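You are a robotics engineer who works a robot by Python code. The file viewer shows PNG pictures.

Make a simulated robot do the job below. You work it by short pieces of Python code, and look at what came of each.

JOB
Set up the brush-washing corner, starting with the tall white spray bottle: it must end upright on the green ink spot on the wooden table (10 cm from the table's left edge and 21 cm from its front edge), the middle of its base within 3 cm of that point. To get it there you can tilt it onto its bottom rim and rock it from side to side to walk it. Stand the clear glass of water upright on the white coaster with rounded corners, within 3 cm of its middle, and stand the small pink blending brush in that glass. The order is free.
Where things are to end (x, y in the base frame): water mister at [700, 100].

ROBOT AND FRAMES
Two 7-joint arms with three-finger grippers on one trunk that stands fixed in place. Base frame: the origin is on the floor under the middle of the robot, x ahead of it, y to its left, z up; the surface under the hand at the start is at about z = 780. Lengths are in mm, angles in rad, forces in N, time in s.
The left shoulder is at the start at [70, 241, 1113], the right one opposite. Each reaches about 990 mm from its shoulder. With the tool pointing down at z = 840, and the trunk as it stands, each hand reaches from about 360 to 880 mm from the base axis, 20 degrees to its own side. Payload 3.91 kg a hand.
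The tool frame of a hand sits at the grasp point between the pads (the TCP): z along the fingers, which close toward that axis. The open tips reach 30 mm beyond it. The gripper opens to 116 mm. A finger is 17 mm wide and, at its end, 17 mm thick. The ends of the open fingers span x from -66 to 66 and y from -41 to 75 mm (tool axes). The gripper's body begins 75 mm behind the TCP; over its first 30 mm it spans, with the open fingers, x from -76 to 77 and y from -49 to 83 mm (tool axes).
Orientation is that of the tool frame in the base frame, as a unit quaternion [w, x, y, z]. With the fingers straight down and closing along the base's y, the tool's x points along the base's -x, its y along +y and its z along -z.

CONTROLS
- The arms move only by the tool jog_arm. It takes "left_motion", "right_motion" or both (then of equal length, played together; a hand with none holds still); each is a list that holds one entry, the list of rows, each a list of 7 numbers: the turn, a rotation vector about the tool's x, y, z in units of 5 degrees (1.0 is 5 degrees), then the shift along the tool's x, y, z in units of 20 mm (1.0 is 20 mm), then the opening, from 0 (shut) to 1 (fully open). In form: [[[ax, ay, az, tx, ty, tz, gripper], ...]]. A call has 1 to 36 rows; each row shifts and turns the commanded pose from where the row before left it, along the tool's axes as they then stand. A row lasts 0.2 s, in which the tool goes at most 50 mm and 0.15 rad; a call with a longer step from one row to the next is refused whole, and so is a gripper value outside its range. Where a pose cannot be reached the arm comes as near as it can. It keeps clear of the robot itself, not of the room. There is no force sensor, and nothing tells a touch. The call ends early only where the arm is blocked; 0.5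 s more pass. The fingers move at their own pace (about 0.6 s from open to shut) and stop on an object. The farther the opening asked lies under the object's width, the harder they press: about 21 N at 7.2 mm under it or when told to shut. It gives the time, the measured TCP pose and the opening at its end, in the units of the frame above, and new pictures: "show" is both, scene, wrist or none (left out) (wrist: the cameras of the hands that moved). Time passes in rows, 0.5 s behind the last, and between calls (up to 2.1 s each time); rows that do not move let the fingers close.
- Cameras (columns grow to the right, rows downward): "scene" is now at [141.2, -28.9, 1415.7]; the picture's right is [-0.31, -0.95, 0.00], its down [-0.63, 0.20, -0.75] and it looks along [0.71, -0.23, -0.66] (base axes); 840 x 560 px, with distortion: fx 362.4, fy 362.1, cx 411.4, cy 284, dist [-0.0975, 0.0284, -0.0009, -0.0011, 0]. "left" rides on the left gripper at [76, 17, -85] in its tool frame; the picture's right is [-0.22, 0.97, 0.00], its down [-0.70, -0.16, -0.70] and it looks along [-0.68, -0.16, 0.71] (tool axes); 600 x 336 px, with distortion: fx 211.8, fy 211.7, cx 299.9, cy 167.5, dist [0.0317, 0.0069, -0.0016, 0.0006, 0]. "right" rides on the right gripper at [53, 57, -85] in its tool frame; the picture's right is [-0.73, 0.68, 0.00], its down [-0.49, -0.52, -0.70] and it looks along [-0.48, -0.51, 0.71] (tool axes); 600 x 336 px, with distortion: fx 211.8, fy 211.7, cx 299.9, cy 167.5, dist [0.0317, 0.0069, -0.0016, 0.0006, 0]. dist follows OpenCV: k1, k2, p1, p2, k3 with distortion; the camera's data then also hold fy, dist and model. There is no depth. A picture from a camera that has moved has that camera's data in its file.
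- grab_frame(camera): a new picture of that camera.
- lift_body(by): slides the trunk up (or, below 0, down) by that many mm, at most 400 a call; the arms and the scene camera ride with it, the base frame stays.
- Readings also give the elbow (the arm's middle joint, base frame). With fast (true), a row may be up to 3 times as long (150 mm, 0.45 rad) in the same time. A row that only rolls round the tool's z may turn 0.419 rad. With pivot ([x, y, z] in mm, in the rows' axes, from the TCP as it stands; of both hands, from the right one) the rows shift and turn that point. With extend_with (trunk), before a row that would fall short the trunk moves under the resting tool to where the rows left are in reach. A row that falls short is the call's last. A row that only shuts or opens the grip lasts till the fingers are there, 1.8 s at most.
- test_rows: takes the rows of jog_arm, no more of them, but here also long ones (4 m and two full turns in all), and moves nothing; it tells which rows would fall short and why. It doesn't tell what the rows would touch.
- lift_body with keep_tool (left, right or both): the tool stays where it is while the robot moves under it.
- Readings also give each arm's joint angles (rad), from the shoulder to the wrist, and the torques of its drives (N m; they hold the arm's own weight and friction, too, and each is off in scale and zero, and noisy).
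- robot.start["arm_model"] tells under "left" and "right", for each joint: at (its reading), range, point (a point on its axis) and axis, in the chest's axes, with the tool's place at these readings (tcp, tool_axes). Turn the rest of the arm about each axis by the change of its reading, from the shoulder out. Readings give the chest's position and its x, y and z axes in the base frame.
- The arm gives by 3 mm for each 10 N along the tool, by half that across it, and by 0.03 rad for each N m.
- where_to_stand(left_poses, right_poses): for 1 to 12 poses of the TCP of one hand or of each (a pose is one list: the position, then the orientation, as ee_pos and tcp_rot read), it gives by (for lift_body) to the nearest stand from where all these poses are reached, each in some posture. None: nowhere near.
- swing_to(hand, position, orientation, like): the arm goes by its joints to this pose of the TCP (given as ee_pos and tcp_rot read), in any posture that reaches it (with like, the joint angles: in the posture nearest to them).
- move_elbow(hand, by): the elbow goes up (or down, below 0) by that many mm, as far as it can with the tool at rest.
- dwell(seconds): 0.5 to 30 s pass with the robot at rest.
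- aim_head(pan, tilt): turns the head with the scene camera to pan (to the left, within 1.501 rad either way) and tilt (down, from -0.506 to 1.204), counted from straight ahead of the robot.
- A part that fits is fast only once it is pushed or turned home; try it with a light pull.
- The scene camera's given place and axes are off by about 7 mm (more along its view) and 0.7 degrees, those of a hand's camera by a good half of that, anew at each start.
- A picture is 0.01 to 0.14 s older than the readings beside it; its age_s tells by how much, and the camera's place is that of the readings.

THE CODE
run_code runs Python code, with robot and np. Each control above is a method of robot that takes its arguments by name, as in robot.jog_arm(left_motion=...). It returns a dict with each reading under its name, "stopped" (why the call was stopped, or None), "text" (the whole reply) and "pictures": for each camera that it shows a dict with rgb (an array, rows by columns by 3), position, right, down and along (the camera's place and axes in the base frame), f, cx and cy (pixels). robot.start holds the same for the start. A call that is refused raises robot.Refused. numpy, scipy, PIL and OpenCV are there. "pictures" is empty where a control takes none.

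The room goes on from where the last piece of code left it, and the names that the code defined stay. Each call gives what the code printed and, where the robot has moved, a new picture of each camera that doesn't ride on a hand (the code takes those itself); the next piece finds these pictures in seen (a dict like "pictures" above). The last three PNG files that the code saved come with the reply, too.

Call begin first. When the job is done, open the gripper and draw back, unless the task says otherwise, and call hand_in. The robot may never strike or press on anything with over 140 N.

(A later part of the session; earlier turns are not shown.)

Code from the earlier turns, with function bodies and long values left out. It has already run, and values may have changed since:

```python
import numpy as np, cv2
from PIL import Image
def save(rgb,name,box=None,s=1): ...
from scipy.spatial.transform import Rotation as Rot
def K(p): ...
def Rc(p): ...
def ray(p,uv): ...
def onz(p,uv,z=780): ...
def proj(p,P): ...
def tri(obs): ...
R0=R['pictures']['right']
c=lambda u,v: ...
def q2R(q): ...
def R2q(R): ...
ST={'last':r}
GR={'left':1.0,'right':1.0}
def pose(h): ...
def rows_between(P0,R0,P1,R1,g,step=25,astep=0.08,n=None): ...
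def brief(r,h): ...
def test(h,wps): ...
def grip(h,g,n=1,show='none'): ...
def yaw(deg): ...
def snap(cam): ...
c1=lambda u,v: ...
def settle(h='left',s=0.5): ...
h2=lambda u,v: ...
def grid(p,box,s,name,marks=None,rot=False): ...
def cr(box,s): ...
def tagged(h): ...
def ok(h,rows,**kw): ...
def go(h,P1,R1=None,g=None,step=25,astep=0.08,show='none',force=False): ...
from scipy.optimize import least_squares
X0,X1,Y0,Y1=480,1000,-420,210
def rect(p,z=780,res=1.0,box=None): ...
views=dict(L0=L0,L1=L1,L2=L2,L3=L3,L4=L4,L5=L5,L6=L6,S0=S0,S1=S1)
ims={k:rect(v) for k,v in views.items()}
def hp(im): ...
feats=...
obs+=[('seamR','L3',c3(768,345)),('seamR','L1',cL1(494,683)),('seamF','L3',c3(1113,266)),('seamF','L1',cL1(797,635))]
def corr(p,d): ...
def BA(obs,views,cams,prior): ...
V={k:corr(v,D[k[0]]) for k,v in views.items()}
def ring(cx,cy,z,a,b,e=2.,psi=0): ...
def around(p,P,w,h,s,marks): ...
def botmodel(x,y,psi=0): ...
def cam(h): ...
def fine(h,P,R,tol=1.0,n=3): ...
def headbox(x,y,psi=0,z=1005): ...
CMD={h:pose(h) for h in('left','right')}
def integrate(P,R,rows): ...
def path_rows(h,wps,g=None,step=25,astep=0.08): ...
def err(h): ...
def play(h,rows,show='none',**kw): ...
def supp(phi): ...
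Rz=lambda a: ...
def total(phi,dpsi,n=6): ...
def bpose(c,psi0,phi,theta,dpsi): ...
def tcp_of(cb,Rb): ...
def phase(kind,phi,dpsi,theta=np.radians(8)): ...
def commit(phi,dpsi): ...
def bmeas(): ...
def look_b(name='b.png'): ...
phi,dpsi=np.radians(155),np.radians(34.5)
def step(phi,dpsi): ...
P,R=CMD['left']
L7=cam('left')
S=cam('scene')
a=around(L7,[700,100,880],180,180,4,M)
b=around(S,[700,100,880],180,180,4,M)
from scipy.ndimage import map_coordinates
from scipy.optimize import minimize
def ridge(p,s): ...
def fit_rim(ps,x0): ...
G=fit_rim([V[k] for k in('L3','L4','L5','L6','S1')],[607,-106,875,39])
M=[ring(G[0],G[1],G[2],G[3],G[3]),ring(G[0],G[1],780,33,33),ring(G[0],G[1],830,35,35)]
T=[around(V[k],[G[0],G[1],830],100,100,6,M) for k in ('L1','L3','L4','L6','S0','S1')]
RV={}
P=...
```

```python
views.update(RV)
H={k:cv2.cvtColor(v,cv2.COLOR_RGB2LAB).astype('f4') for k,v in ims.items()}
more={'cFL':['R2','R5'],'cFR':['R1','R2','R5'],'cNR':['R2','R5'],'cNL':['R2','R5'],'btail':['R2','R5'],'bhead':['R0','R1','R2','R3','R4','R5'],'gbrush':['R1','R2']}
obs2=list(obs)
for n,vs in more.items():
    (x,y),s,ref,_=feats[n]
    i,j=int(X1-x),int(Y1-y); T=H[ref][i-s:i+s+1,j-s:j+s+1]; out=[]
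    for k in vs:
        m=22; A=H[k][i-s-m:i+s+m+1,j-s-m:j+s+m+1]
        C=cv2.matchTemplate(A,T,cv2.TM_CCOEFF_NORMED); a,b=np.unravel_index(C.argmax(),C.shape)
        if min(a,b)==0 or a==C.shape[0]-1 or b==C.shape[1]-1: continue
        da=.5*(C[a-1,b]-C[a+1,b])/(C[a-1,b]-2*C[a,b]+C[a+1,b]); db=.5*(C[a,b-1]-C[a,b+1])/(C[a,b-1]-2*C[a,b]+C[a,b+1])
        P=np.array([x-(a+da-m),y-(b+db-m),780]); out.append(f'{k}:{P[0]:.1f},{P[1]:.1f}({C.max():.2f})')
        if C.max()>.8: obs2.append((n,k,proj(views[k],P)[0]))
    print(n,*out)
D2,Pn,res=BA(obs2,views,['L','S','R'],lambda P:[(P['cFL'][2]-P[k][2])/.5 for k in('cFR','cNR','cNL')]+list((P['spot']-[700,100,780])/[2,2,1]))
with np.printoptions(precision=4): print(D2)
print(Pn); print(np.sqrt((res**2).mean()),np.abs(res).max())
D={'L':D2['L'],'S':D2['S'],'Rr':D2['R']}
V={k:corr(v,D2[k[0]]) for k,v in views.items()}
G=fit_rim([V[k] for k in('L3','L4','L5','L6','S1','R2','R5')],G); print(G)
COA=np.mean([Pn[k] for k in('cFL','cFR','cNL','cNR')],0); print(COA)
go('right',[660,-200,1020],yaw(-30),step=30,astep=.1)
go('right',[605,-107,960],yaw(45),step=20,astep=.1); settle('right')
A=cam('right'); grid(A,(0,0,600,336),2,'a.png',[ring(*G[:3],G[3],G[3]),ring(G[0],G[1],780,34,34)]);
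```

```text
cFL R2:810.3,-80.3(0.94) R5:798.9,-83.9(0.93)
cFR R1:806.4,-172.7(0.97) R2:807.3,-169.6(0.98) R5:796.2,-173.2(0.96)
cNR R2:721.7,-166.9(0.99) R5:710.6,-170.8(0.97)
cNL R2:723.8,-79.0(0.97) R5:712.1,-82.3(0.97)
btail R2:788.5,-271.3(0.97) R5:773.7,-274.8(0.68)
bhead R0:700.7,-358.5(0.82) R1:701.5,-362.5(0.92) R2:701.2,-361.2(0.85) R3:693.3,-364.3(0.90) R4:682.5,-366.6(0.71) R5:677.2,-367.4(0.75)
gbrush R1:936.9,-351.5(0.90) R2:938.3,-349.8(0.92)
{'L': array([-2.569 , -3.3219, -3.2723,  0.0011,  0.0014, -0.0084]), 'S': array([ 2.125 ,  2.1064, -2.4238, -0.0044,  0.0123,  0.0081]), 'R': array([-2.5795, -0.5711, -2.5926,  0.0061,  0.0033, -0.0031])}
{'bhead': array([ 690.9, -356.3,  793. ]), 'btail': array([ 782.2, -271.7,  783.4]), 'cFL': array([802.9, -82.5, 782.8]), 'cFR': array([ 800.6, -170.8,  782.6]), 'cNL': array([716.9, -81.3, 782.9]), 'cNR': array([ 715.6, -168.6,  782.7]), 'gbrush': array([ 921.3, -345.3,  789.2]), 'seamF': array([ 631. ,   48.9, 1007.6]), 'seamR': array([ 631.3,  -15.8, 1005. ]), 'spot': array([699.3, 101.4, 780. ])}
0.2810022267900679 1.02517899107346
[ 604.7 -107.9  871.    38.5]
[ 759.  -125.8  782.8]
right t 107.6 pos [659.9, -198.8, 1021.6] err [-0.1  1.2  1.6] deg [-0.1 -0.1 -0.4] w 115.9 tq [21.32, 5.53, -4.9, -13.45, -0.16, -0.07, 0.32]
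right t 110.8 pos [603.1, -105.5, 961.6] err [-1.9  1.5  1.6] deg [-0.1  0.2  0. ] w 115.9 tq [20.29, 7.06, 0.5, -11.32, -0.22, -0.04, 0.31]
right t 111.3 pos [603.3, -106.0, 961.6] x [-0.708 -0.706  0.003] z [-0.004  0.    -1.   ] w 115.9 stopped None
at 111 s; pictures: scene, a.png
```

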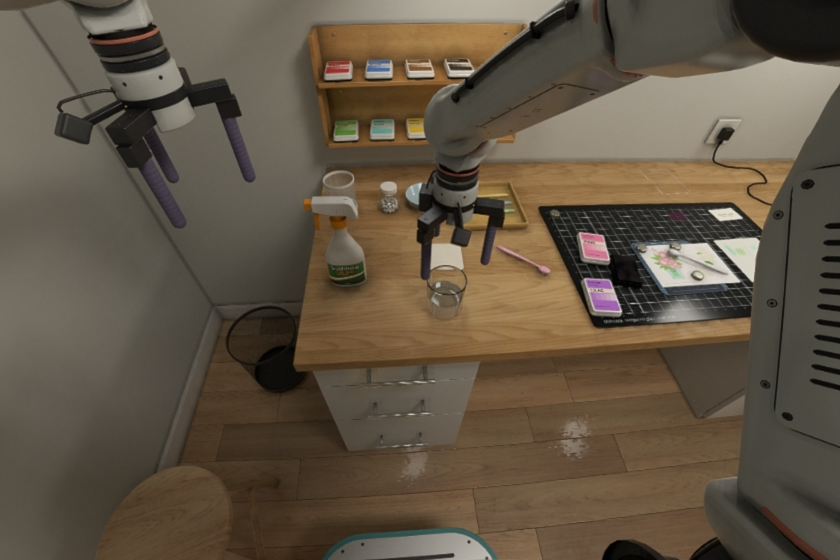

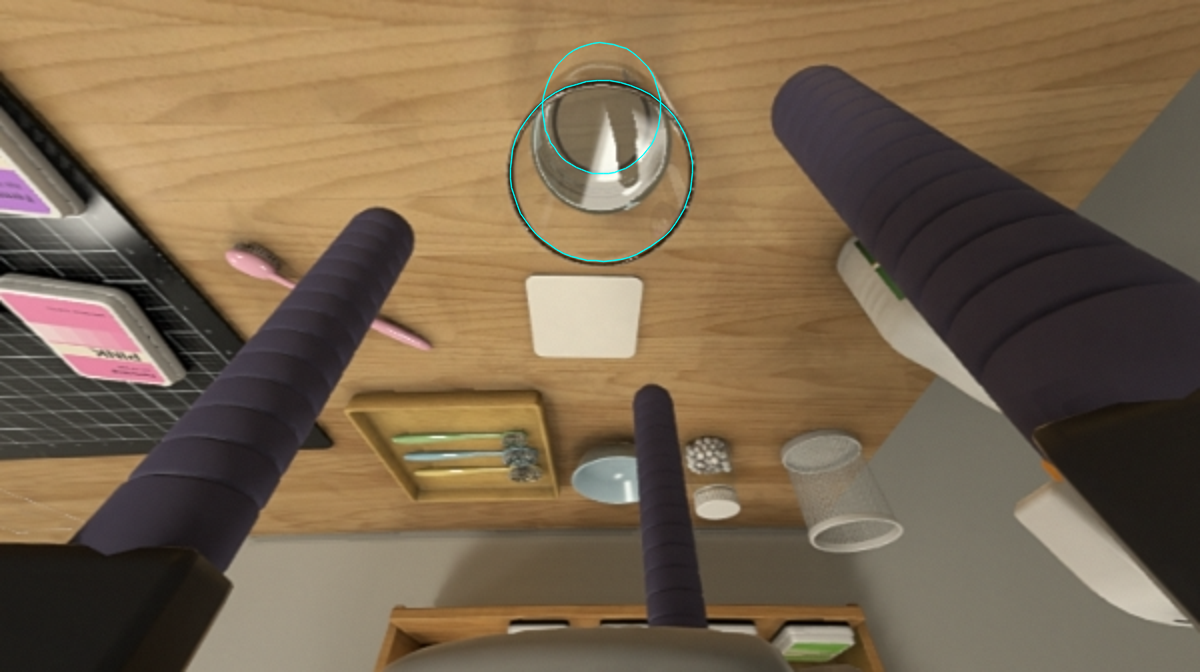

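```python
print(fit_rim([A,V['L3'],V['L5'],V['S1']],G))
test('right',[([606.7,-109,852],yaw(45)),([606.7,-109,880],None),([760,-127,880],None),([760,-127,855],None)])
go('right',[606.7,-109,905],yaw(45),step=15)
go('right',[606.7,-109,852],yaw(45),step=10); grip('right',0.8,3)
A=cam('right'); grid(A,(0,0,600,336),2,'a.png',[ring(*G[:3],G[3],G[3])]); print(fit_rim([A,V['L3'],V['L5'],V['S1']],G))
```

```text
[ 605.  -107.5  871.7   38.7]
every row is in reach
right t 112.7 pos [605.1, -108.6, 906.5] err [-1.6  0.4  1.5] deg [-0.1  0.2 -0.1] w 115.9 tq [21.32, 5.99, 0.6, -10.41, -0.25, 0.03, 0.29]
right t 115.5 pos [603.4, -109.3, 852.5] err [-3.3 -0.3  0.5] deg [-0.1  0.2 -0.2] w 115.9 tq [22.14, 5.01, -0.21, -9.41, -0.3, -0.06, 0.22]
right t 117.0 pos [604.1, -109.2, 852.5] err [-2.6 -0.2  0.5] deg [-0.3 -0.2 -0.2] w 92.7 tq [22.02, 6.62, -0.02, -9.79, -0.21, -0.1, 0.32]
[ 604.3 -108.1  869.7   38.8]
at 117 s; pictures: scene, a.png
```

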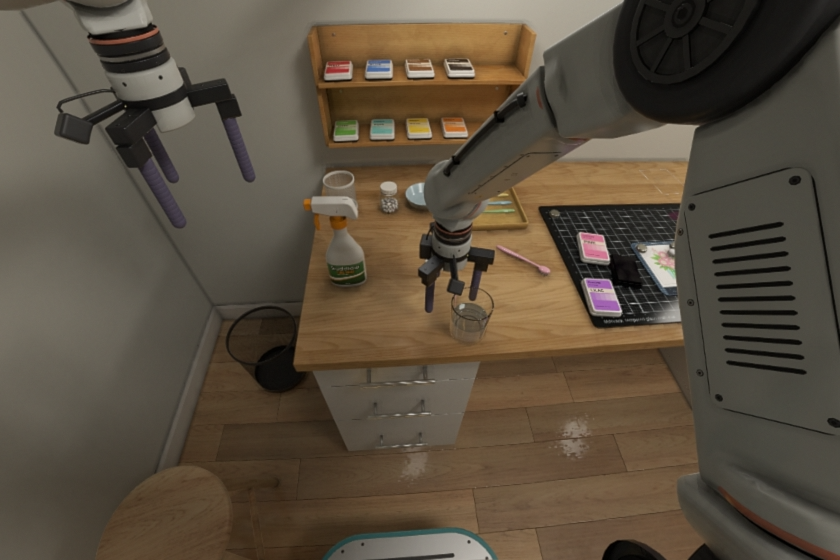

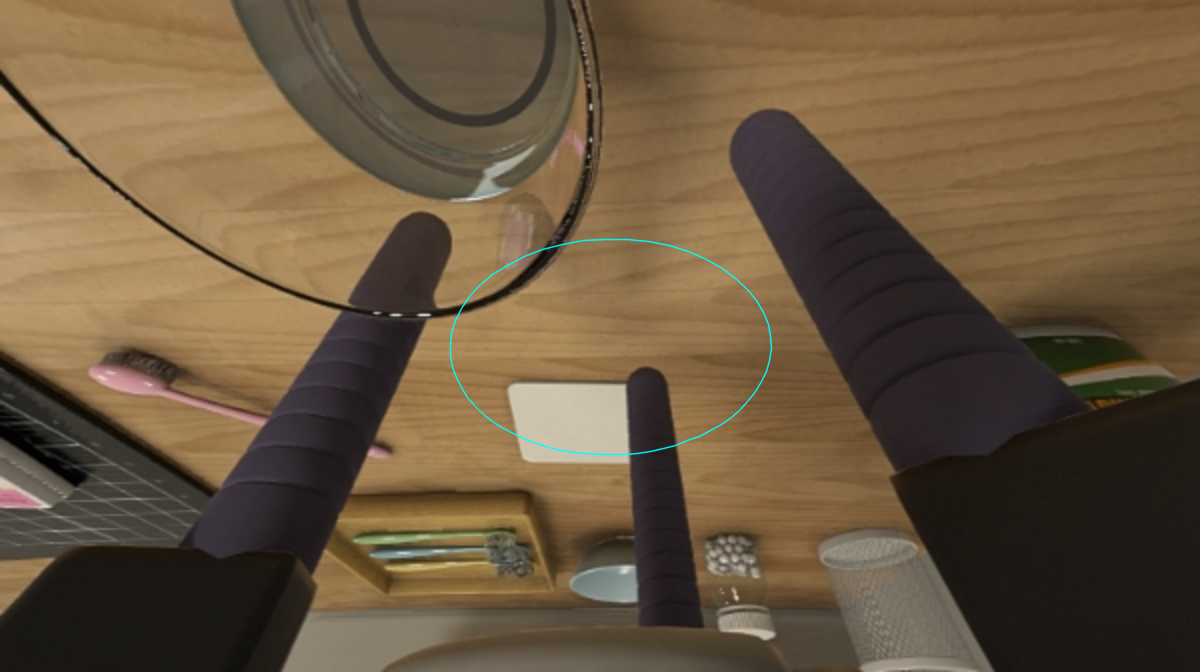

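```python
S=cam('scene'); Lc=cam('left'); A=cam('right')
pts=[h2(0,75),h2(150,215),h2(300,297),h2(430,314),h2(540,262),h2(590,170),h2(598,90),h2(580,0)]
Q=np.array([onz(A,uv,871.5)[:2] for uv in pts])
s=least_squares(lambda x:np.linalg.norm(Q-x[:2],axis=1)-x[2],[555,-145,39]); print(s.x,s.fun)
G2=fit_rim([A,S],[s.x[0],s.x[1],871.5,38.7]); print(G2)
P,R=pose('right'); rr=ST['last']['right_gripper_width']/2+8.5
for a in (90,-30,210):
    F=P+R.apply([rr*np.cos(np.radians(a)),rr*np.sin(np.radians(a)),0]); print(a,F,'gap to glass',np.linalg.norm(F[:2]-G2[:2])-40-8.5)
M=[ring(*G2[:3],G2[3],G2[3]),ring(G2[0],G2[1],780,34,34)]
Image.fromarray(around(S,[580,-130,850],170,150,6,M)).save('a.png'); grid(Lc,(0,0,600,336),2,'b.png',M); grid(A,(0,0,600,336),2,'c.png',M);
```

```text
[ 543.4 -148.8   40.2] [-0.6  0.2  0.7 -0.1 -0.8 -0.1  0.5  0.2]
[ 544.  -148.6  872.    39. ]
90 [565.5 -70.3 852.2] gap to glass 32.7521314072488
-30 [ 589.7 -162.1  852.7] gap to glass -0.8158228551368722
210 [657.1 -95.2 852.7] gap to glass 76.64099587551777
at 117 s; pictures: a.png, b.png, c.png
```

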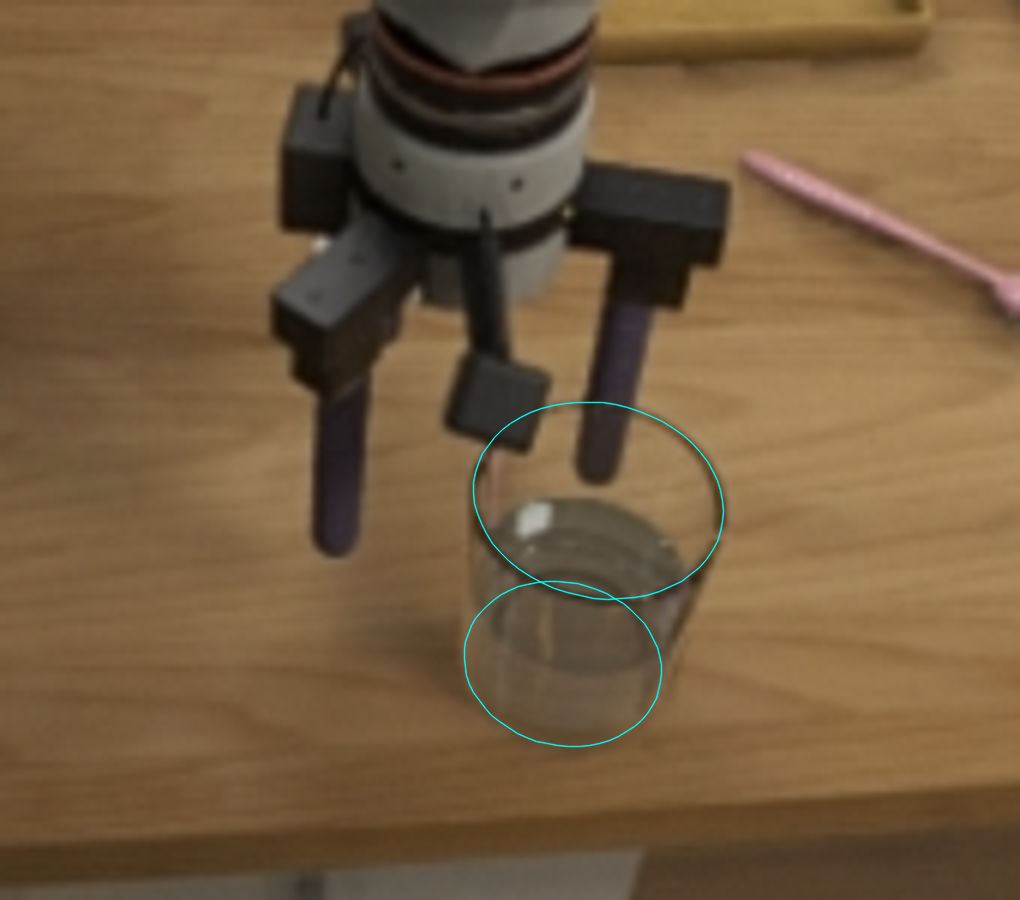

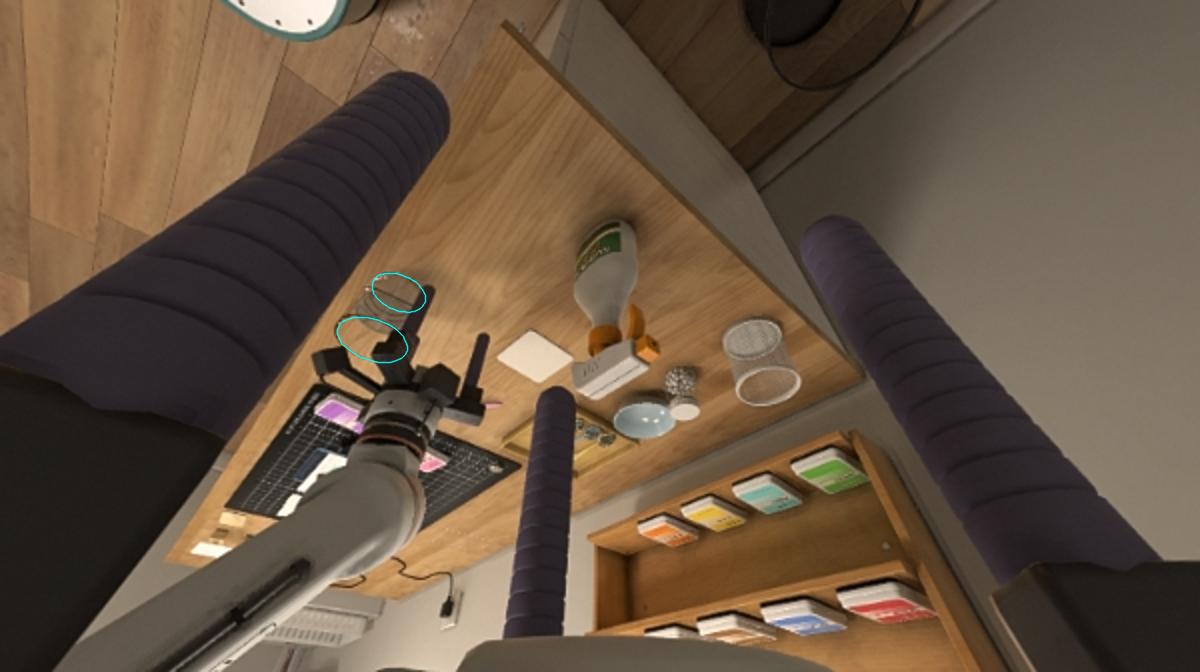

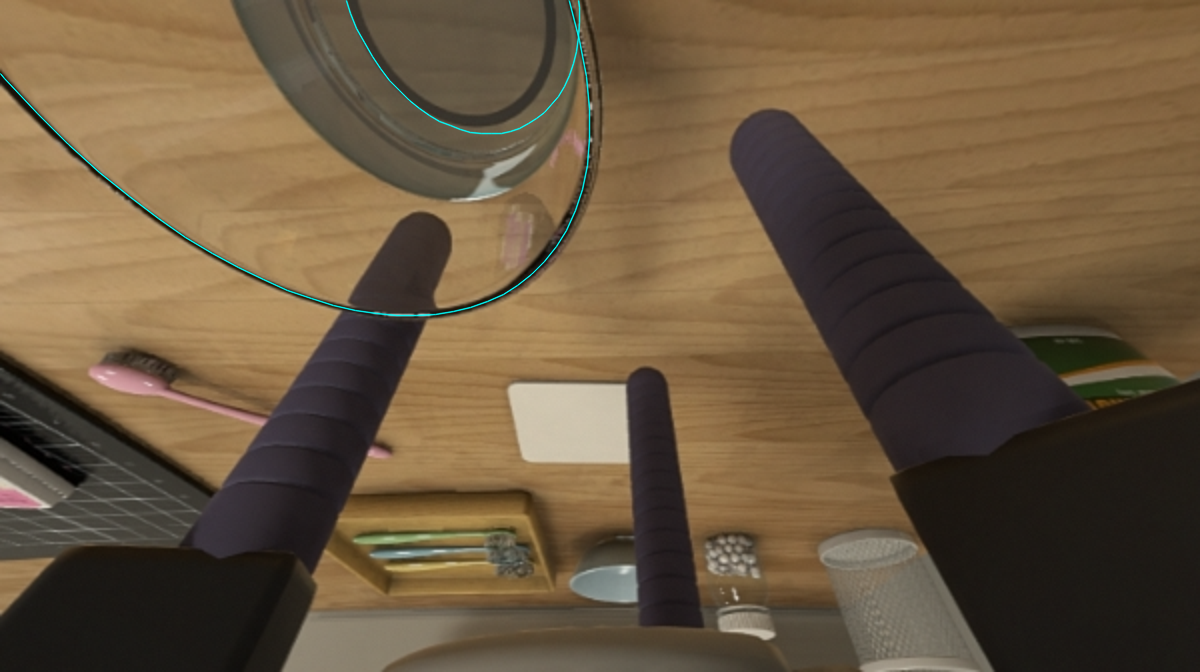

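```python
P,R=CMD['right']
go('right',P+[16,-3,0],R,step=5)
go('right',P+[16,-3,95],R,step=15)
go('right',[546.5,-149,950],R,g=1.0,step=15); settle('right')
A=cam('right'); S=cam('scene'); G3=fit_rim([A,S],G2); print(G3)
M=[ring(*G3[:3],G3[3],G3[3]),ring(G3[0],G3[1],780,34,34)]
grid(A,(0,0,600,336),2,'a.png',M);
```

```text
right t 118.1 pos [621.4, -113.3, 853.6] err [-1.3 -1.3  1.6] deg [-0.3 -0.2 -0.2] w 92.7 tq [22.14, 6.23, 0.15, -9.41, -0.22, -0.02, 0.22]
right t 119.9 pos [621.1, -112.0, 947.8] err [-1.6  0.   0.8] deg [-0.2 -0.3 -0.2] w 92.7 tq [20.69, 6.19, 1.26, -11.78, -0.13, -0.14, 0.35]
right t 121.5 pos [545.3, -147.6, 951.2] err [-1.2  1.4  1.2] deg [-0.   0.1 -0.2] w 116.0 tq [17.43, 4.18, 0.93, -11.32, -0.19, -0.1, 0.35]
right t 122.0 pos [545.6, -147.4, 951.2] x [-0.71  -0.704  0.004] z [-0.003 -0.003 -1.   ] w 116.0 stopped None
[ 543.9 -149.   869.7   39.3]
at 122 s; pictures: scene, a.png
```

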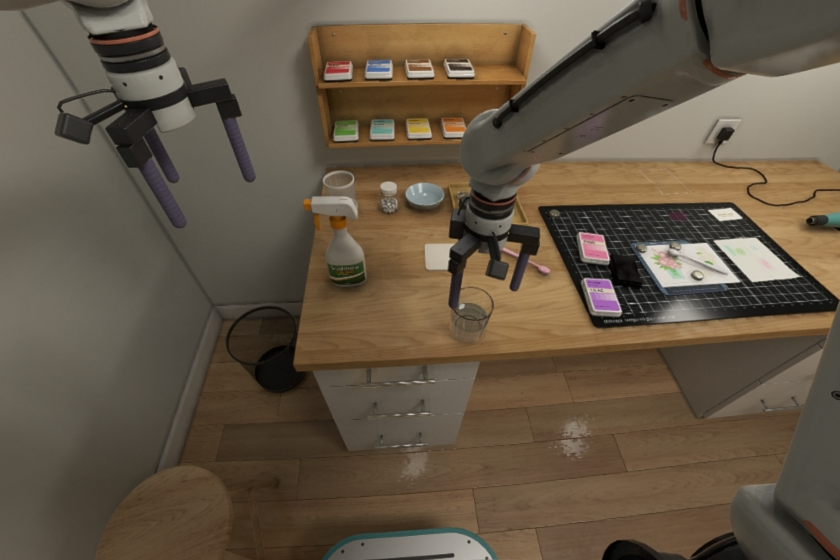

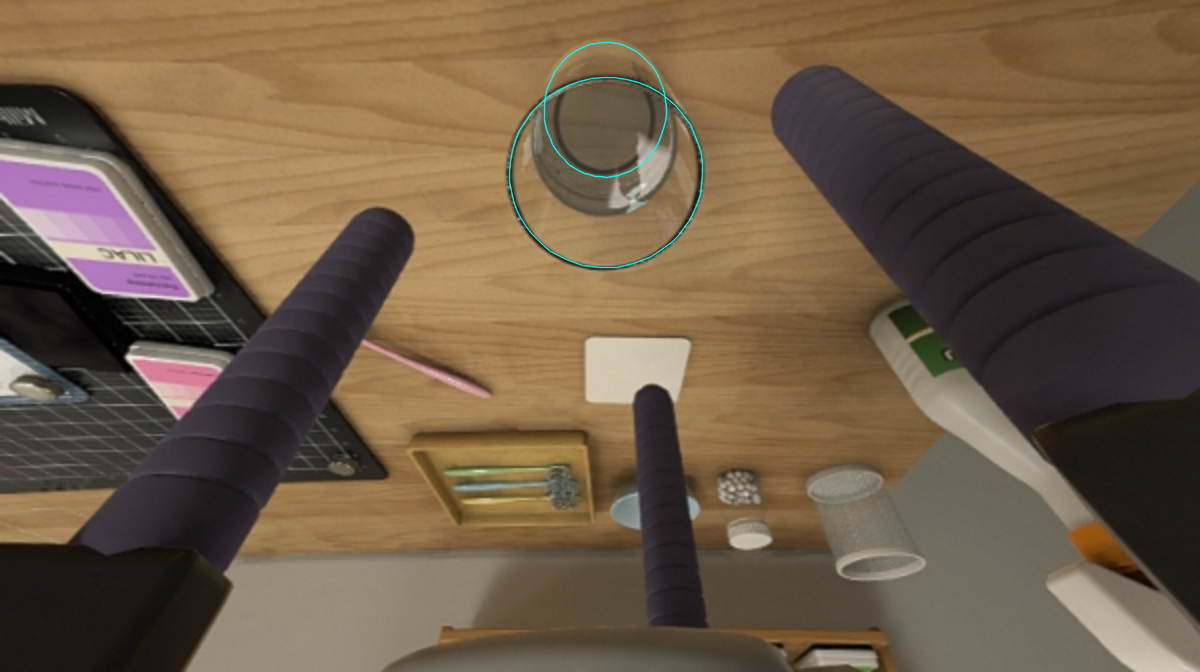

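```python
def check_glass(Gx):
    A=cam('right'); S=cam('scene'); g=fit_rim([A,S],Gx)
    C=ring(*g[:3],g[3],g[3]); sc=np.clip(map_coordinates(ridge(A,.7),proj(A,C)[:,::-1].T,order=1),-.3,.1).mean()
    print('rim',g,'score',round(float(sc),3)); return g,sc,A
for z in (925,908,890,870,852):
    go('right',[546,-149.5,z],yaw(45),step=8)
    g,sc,A=check_glass(G3)
    if np.linalg.norm(g[:2]-G3[:2])>4 or sc>-.04: print('glass not as expected'); break
grid(A,(0,0,600,336),2,'a.png',[ring(*g[:3],g[3],g[3])]);
```

```text
right t 123.0 pos [546.2, -149.6, 928.1] err [ 0.2 -0.1  3.1] deg [-0.1  0.3 -0.2] w 116.0 tq [18.69, 3.64, 0.34, -9.44, -0.37, -0.03, 0.28]
rim [ 545.4 -148.6  868.4   39.3] score -0.248
right t 124.1 pos [544.2, -148.6, 909.6] err [-1.8  0.9  1.6] deg [-0.2  0.2 -0.2] w 116.0 tq [18.63, 3.54, 0.37, -9.35, -0.22, 0.04, 0.34]
rim [ 543.7 -147.6  871.8   39.5] score -0.25
right t 125.0 pos [544.4, -149.9, 892.1] err [-1.6 -0.4  2.1] deg [-0.2  0.2 -0.2] w 116.0 tq [18.05, 4.75, 0.0, -9.13, -0.32, -0.04, 0.29]
rim [ 544.6 -148.7  870.7   39.7] score -0.268
right t 126.0 pos [544.7, -150.0, 871.0] err [-1.3 -0.5  1. ] deg [-0.2  0.2 -0.2] w 116.0 tq [19.4, 3.92, 0.17, -8.43, -0.24, -0.09, 0.23]
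rim [ 552.6 -149.8  864.2   43. ] score -0.25
glass not as expected
at 126 s; pictures: scene, a.png
```

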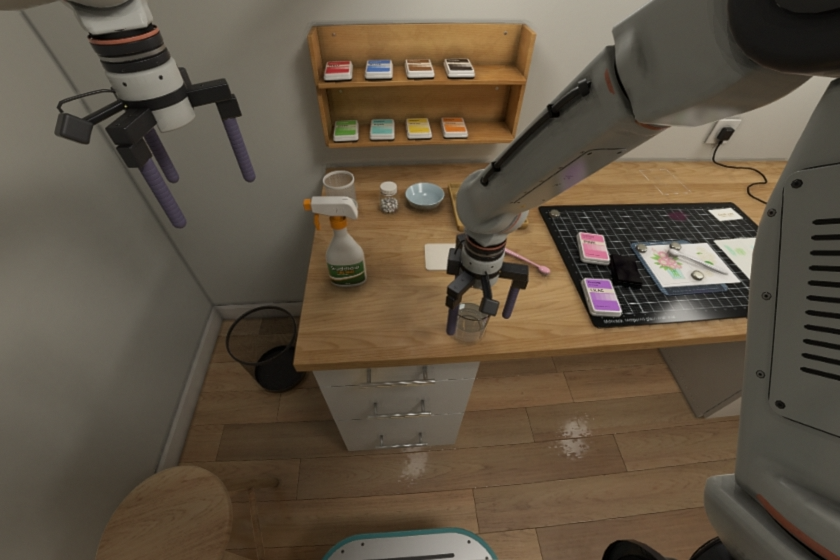

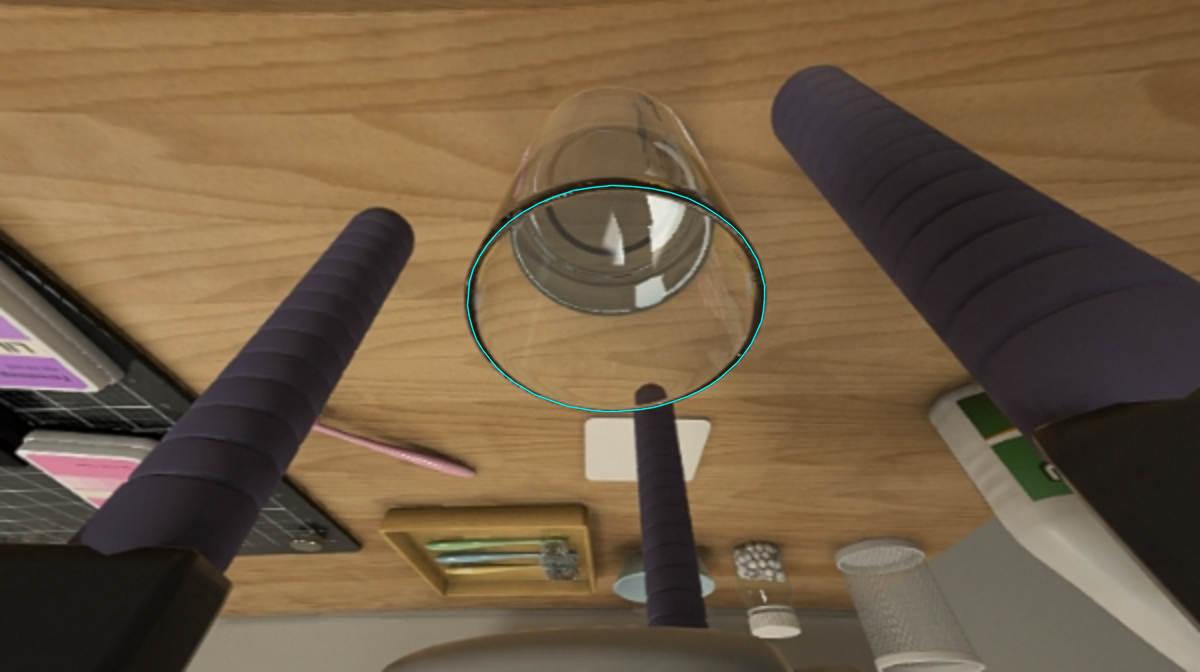

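```python
def rim_xy(A,x0,z,r=39.2):
    x=np.array(x0[:2],float)
    for s in (3,1.5,.8):
        h=ridge(A,s); f=lambda x:np.clip(map_coordinates(h,proj(A,ring(x[0],x[1],z,r,r))[:,::-1].T,order=1),-.3,.1).mean()
        o=minimize(f,x,method='Nelder-Mead',options=dict(initial_simplex=np.vstack([x,x+np.eye(2)*s]))); x=o.x
    return x,o.fun
print(rim_xy(A,G3,871))
go('right',[546,-149.5,853],yaw(45),step=8)
A=cam('right'); xy,sc=rim_xy(A,G3,871); print(xy,sc)
if np.linalg.norm(xy-pose('right')[0][:2])<4 and sc<-.1:
    play('right',[[0,0,0,0,0,0,g] for g in (.9,.82,.77,.73,.70,.67,.64,.61,.61,.61)]); GR['right']=.61
    settle('right')
A=cam('right'); xy,sc=rim_xy(A,G3,871); print(xy,sc); A_g=A
grid(A,(0,0,600,336),2,'a.png',[ring(*xy,871,39.2,39.2)]);
```

```text
(array([ 545.7, -149.8]), np.float64(-0.21575163304805756))
right t 126.9 pos [543.9, -150.6, 855.1] err [-2.1 -1.1  2.1] deg [-0.1  0.3 -0.2] w 116.0 tq [20.1, 4.11, 0.17, -7.76, -0.41, -0.02, 0.28]
[ 545.3 -148.3] -0.16895677149295807
right t 130.1 pos [544.1, -150.6, 855.4] err [-1.9 -1.1  2.4] deg [-0.   0.1 -0.2] w 78.5 tq [18.52, 3.97, -0.53, -6.95, -0.28, -0.19, 0.32]
right t 130.6 pos [544.0, -150.6, 855.4] x [-0.71  -0.704  0.002] z [-0.002 -0.001 -1.   ] w 78.5 stopped None
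[ 546.3 -148.8] -0.13997624814510345
at 131 s; pictures: scene, a.png
```

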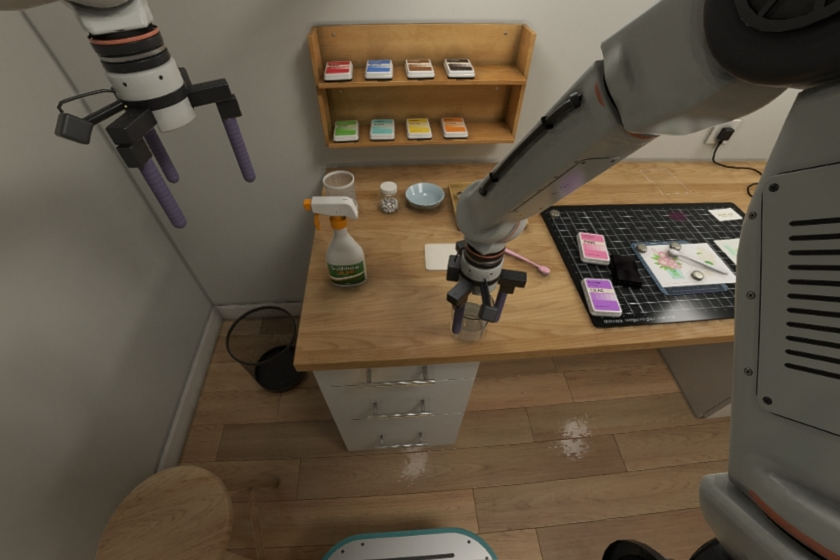

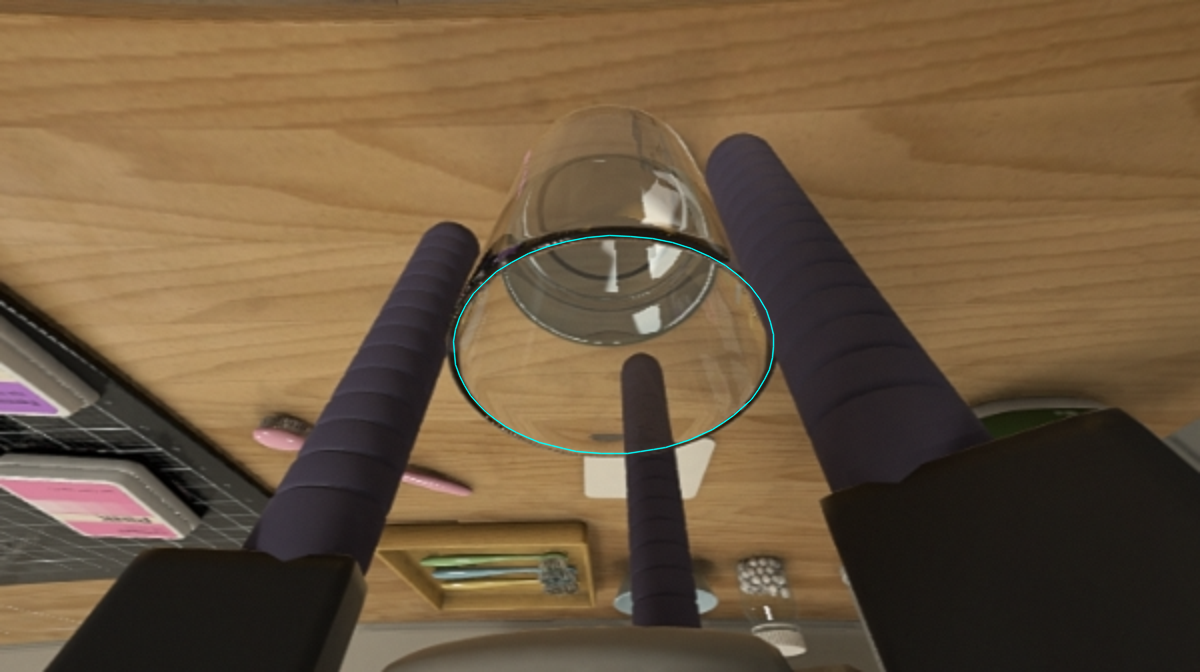

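```python
def smooth(h,P1,R1=None,n=20):
    P0,R0=CMD[h]; P1=np.array(P1,float); R1=R0 if R1 is None else R1; dR=(R0.inv()*R1).as_rotvec()
    s=(1-np.cos(np.linspace(0,np.pi,n+1)[1:]))/2
    rows=path_rows(h,[(P0+(P1-P0)*t,R0*Rot.from_rotvec(dR*t)) for t in s],step=48,astep=.145)
    if not ok(h,rows): raise RuntimeError('not in reach')
    return play(h,rows)
z_pick=pose('right')[0][2]
smooth('right',[546,-149.5,885],n=8)
A=cam('right'); P,_=pose('right'); xy,sc=rim_xy(A,P,871+P[2]-z_pick); print(xy,sc)
assert sc<-.1 and np.linalg.norm(xy-P[:2])<5
smooth('right',[640,-139,885],n=14)
A=cam('right'); S=cam('scene'); P,_=pose('right')
co=np.array([Pn[k] for k in('cFL','cFR','cNR','cNL','cFL')])
grid(A,(0,0,600,336),2,'a.png',[ring(*P[:2],871+P[2]-z_pick,39.2,39.2),co]); grid(S,(380,160,560,340),5,'b.png',[co]);
```

```text
right t 132.5 pos [545.3, -150.1, 885.6] err [-0.7 -0.6  0.6] deg [ 0.1  0.1 -0.2] w 78.5 tq [20.68, 5.23, 0.43, -10.42, -0.35, 0.01, 0.31]
[ 547.1 -149.7] -0.09107053279876709
Traceback (most recent call last):
  File "code26", line 11, in <module>
    assert sc<-.1 and np.linalg.norm(xy-P[:2])<5
           ^^^^^^^^^^^^^^^^^^^^^^^^^^^^^^^^^^^^^
AssertionError
at 133 s; pictures: scene
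```

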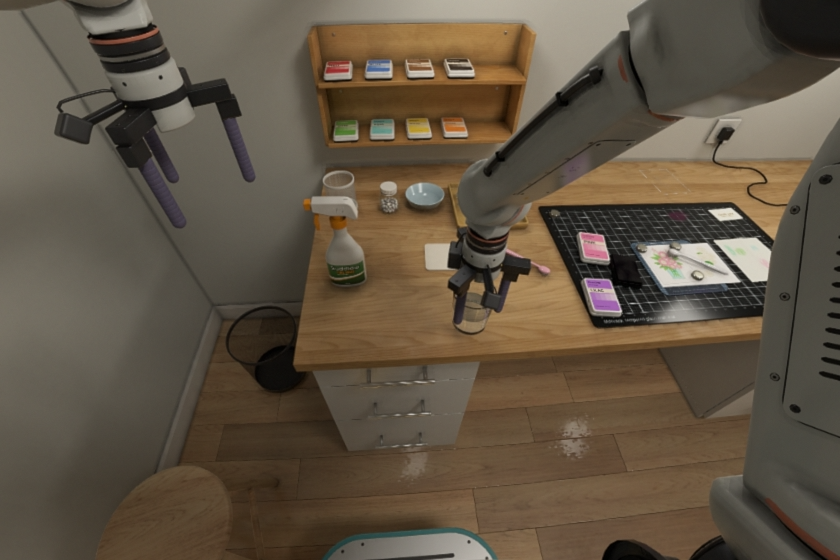

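```python
A=cam('right')
a=grid(A_g,(200,30,420,250),4,None); b=grid(A,(200,30,420,250),4,None)
Image.fromarray(np.hstack([a,b])).save('a.png')
```

```text
at 133 s; pictures: a.png
```

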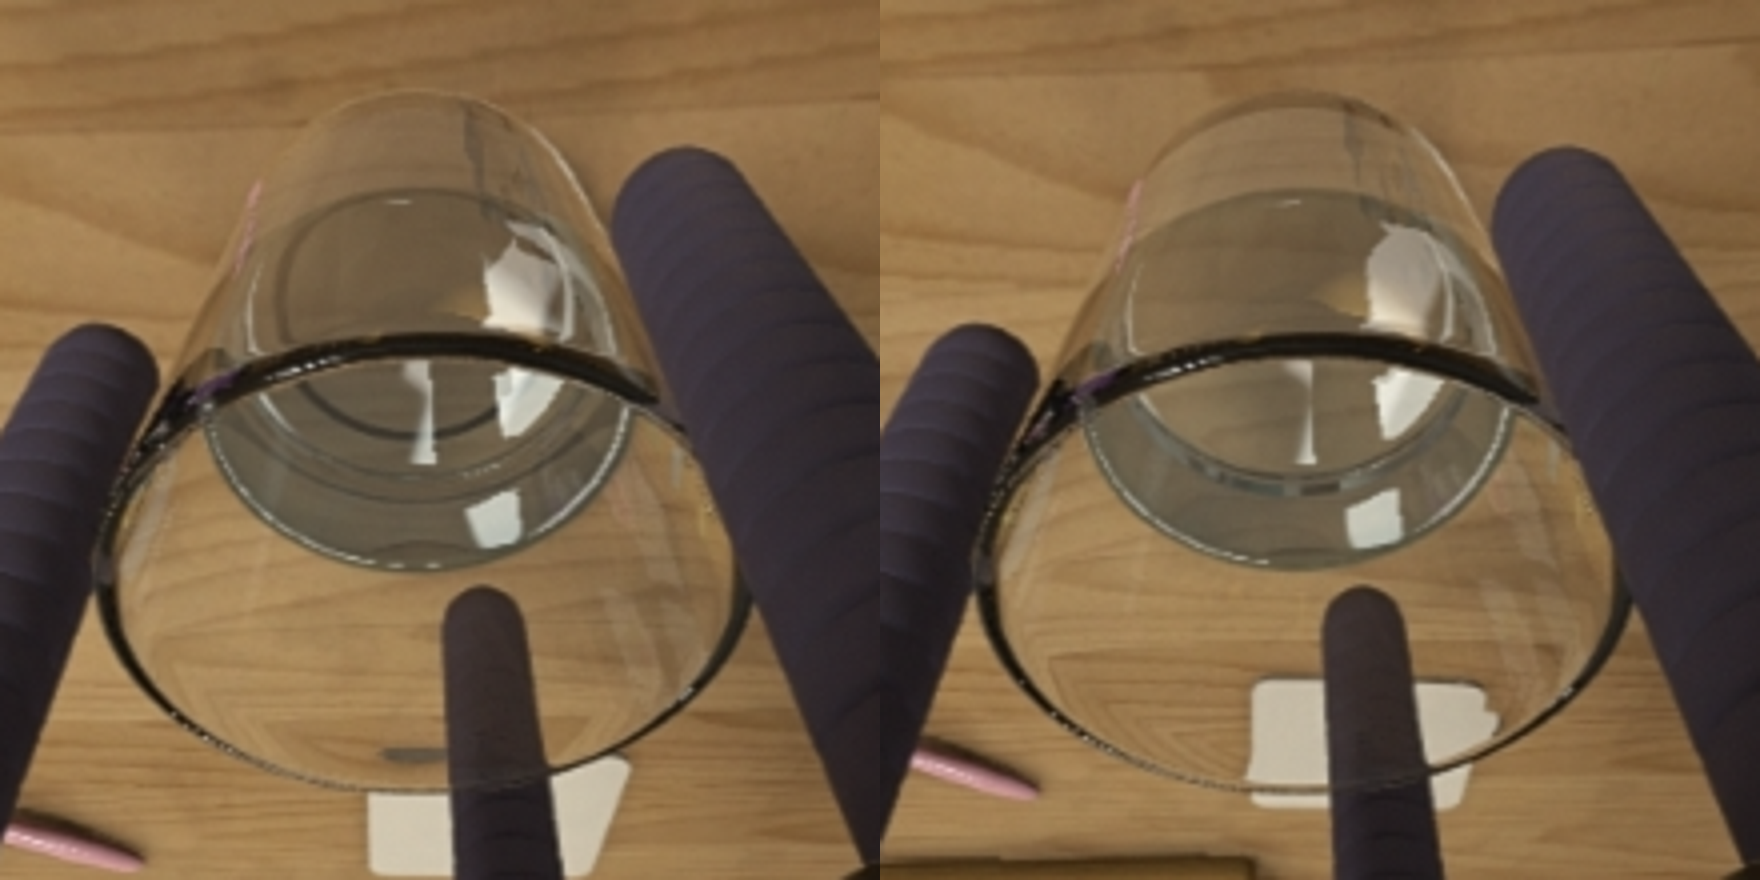

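```python
smooth('right',[760,-126.3,885],n=24); settle('right')
A=cam('right'); S=cam('scene'); Lc=cam('left'); P,_=pose('right')
co=np.array([Pn[k] for k in('cFL','cFR','cNR','cNL','cFL')])
M=[ring(*P[:2],871+P[2]-z_pick,39.2,39.2),co]
grid(A,(0,0,600,336),2,'a.png',M); Image.fromarray(np.hstack([around(S,[759,-126,820],130,130,6,M),around(Lc,[759,-126,820],130,130,6,M)])).save('b.png')
```

```text
right t 137.7 pos [759.4, -126.9, 885.8] err [-0.6 -0.6  0.8] deg [-0.1 -0.1 -0.2] w 78.5 tq [29.61, 4.24, 1.27, -13.79, -0.28, 0.02, 0.23]
right t 138.2 pos [759.4, -126.9, 885.8] x [-0.709 -0.705 -0.001] z [ 0.003 -0.001 -1.   ] w 78.5 stopped None
at 138 s; pictures: scene, a.png, b.png
```

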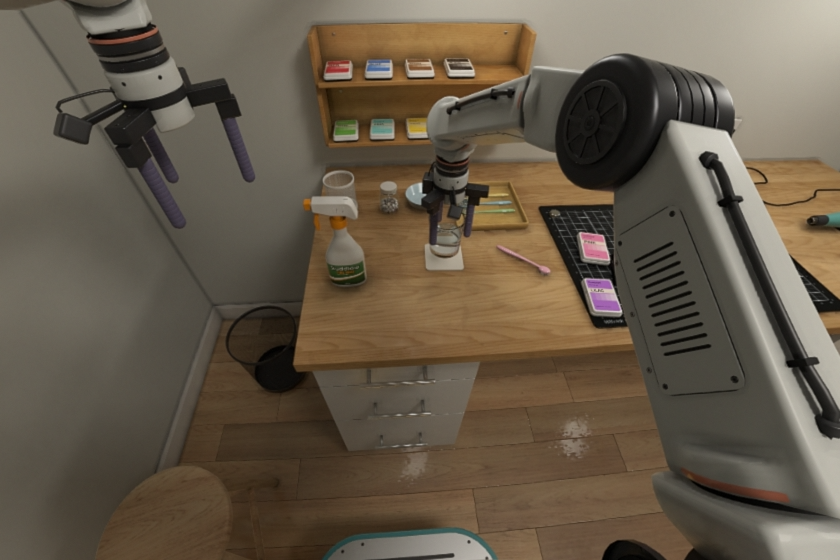

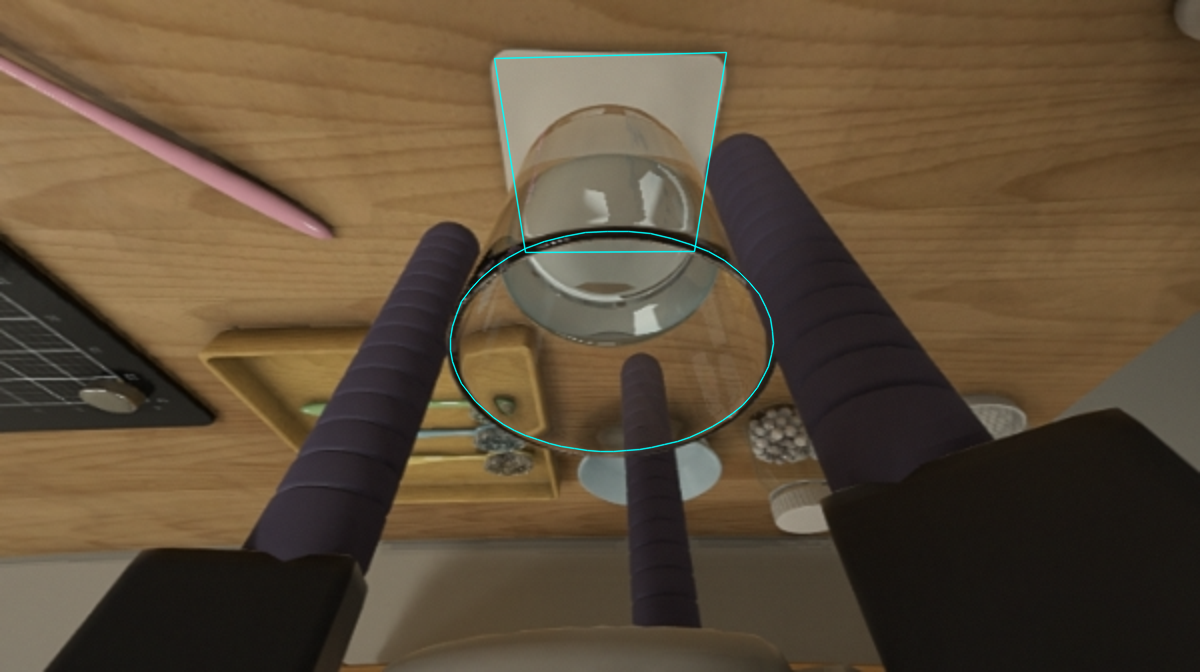

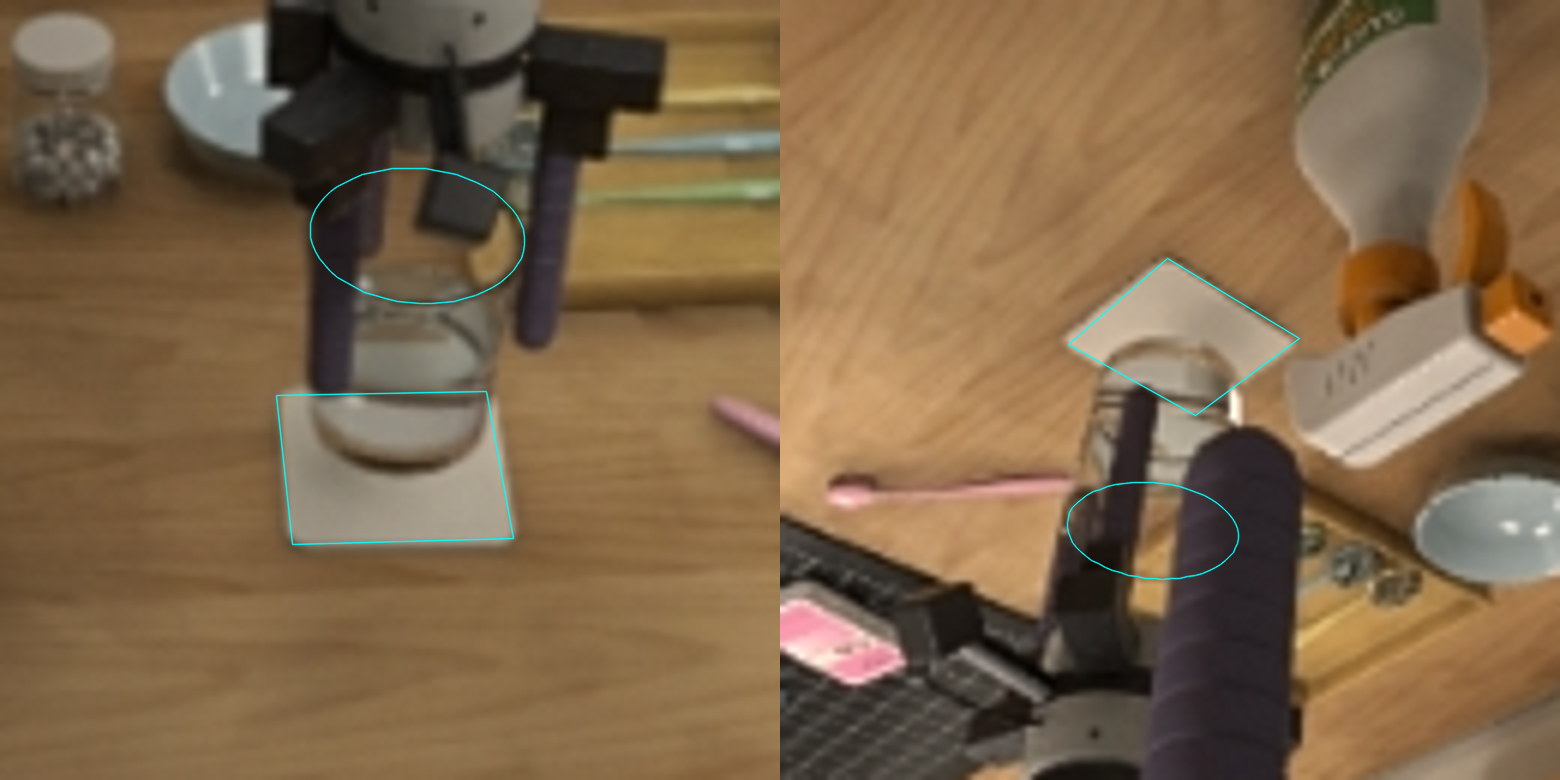

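```python
smooth('right',[760,-126.3,865],n=8)
for z in (862,860,858,856.5,855):
    go('right',[760,-126.3,z],step=1)
    if err('right')[0][2]>3: break
A=cam('right'); grid(A,(200,30,420,250),4,'a.png');
```

```text
right t 140.5 pos [760.1, -126.4, 866.2] err [ 0.1 -0.1  1.2] deg [-0.1 -0.1 -0.2] w 78.5 tq [29.35, 3.14, 1.22, -14.46, -0.28, -0.07, 0.3]
right t 141.4 pos [759.1, -126.1, 862.6] err [-0.9  0.2  0.6] deg [-0.1 -0.1 -0.2] w 78.5 tq [30.19, 4.19, 1.3, -13.94, -0.36, 0.0, 0.32]
right t 142.1 pos [757.7, -124.5, 861.4] err [-2.3  1.8  1.4] deg [-0.1 -0.1 -0.2] w 78.5 tq [29.79, 3.07, 1.3, -14.38, -0.23, 0.03, 0.27]
right t 142.8 pos [758.5, -126.1, 859.6] err [-1.5  0.2  1.6] deg [-0.1 -0.1 -0.2] w 78.5 tq [29.88, 3.32, 1.21, -13.43, -0.36, -0.04, 0.18]
right t 143.4 pos [758.2, -125.7, 858.2] err [-1.8  0.6  1.7] deg [-0.1 -0.1 -0.2] w 78.5 tq [29.15, 3.9, 1.85, -14.2, -0.2, -0.17, 0.34]
right t 143.9 pos [757.9, -125.8, 858.2] err [-2.1  0.5  3.2] deg [-0.2 -0.2 -0.2] w 78.5 tq [28.03, 4.35, 1.45, -12.45, -0.18, -0.15, 0.27]
at 144 s; pictures: scene, a.png
```

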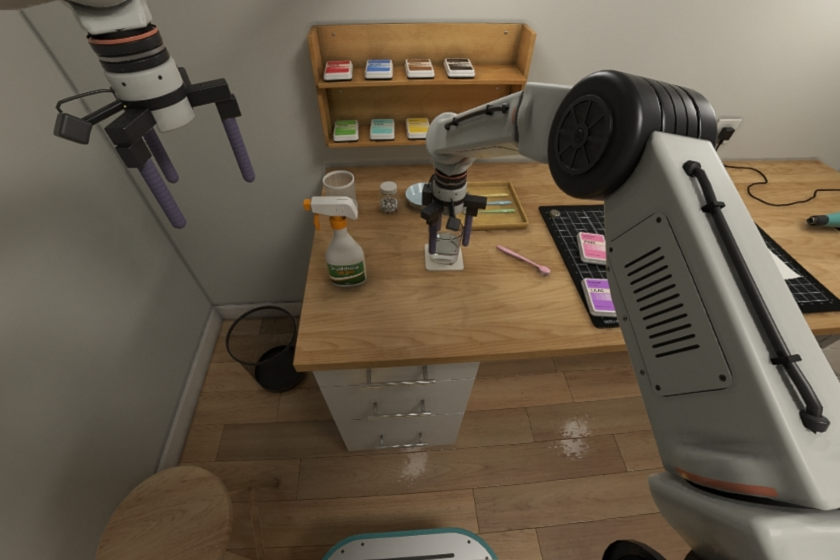

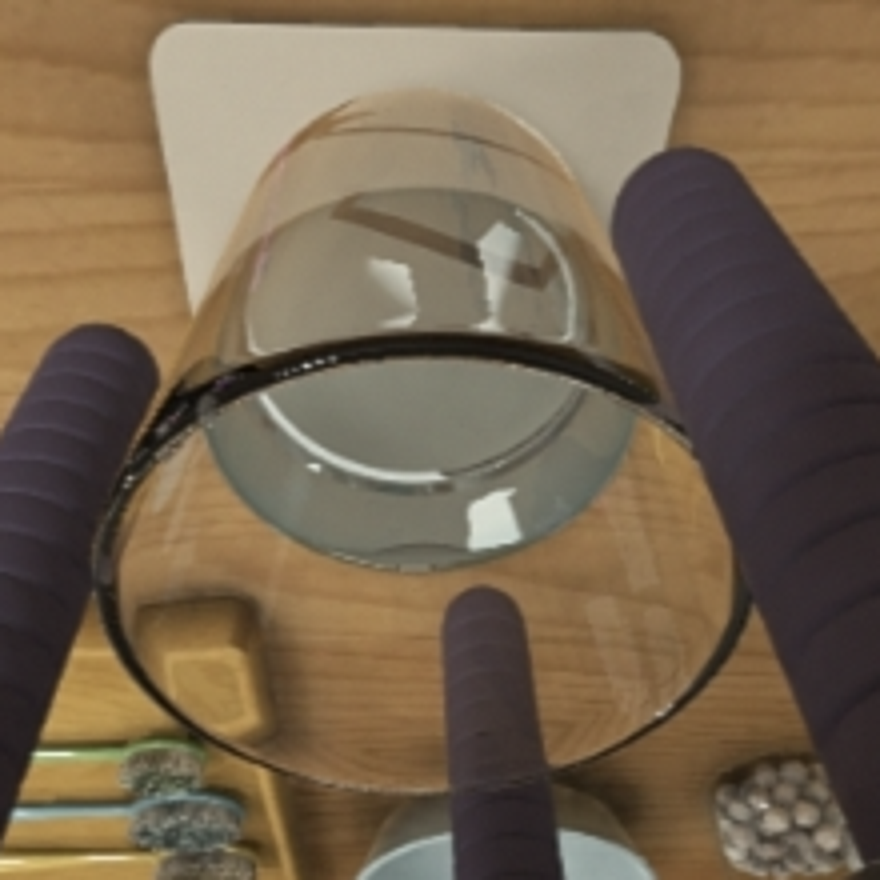

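```python
go('right',[760,-126.3,854.3],step=1)
play('right',[[0,0,0,0,0,0,g] for g in (.65,.68,.71,.75,.8,.9,1,1)]); GR['right']=1.
go('right',[760,-126.3,960],step=14); settle('right')
A=cam('right'); S=cam('scene'); Lc=cam('left')
G4=fit_rim([A,Lc],[758,-126,874,39]); print(G4, rim_xy(A,[758,-126],874))
M=[ring(*G4[:3],G4[3],G4[3]),co]
grid(A,(0,0,600,336),2,'a.png',M); Image.fromarray(np.hstack([around(S,[759,-126,820],130,130,6,M),around(Lc,[759,-126,820],130,130,6,M)])).save('b.png')
```

```text
right t 144.4 pos [757.9, -125.7, 858.2] err [-2.1  0.6  3.9] deg [-0.1 -0.1 -0.2] w 78.5 tq [25.56, 4.27, 0.15, -10.85, -0.13, -0.45, 0.26]
right t 147.2 pos [757.3, -124.9, 855.4] err [-2.7  1.4  1.1] deg [-0.4 -0.  -0.1] w 116.0 tq [27.54, 3.79, 0.42, -12.71, -0.17, -0.12, 0.26]
right t 149.4 pos [759.5, -125.1, 961.8] err [-0.5  1.2  1.8] deg [-0.3 -0.1 -0.1] w 116.0 tq [26.83, 4.03, 0.7, -13.72, -0.23, -0.18, 0.38]
right t 149.9 pos [759.4, -125.2, 961.6] x [-0.708 -0.706  0.004] z [ 0.    -0.006 -1.   ] w 116.0 stopped None
[ 758.5 -125.6  874.8   38.9] (array([ 759.2, -125.5]), np.float64(-0.2671276926994324))
at 150 s; pictures: scene, a.png, b.png
```

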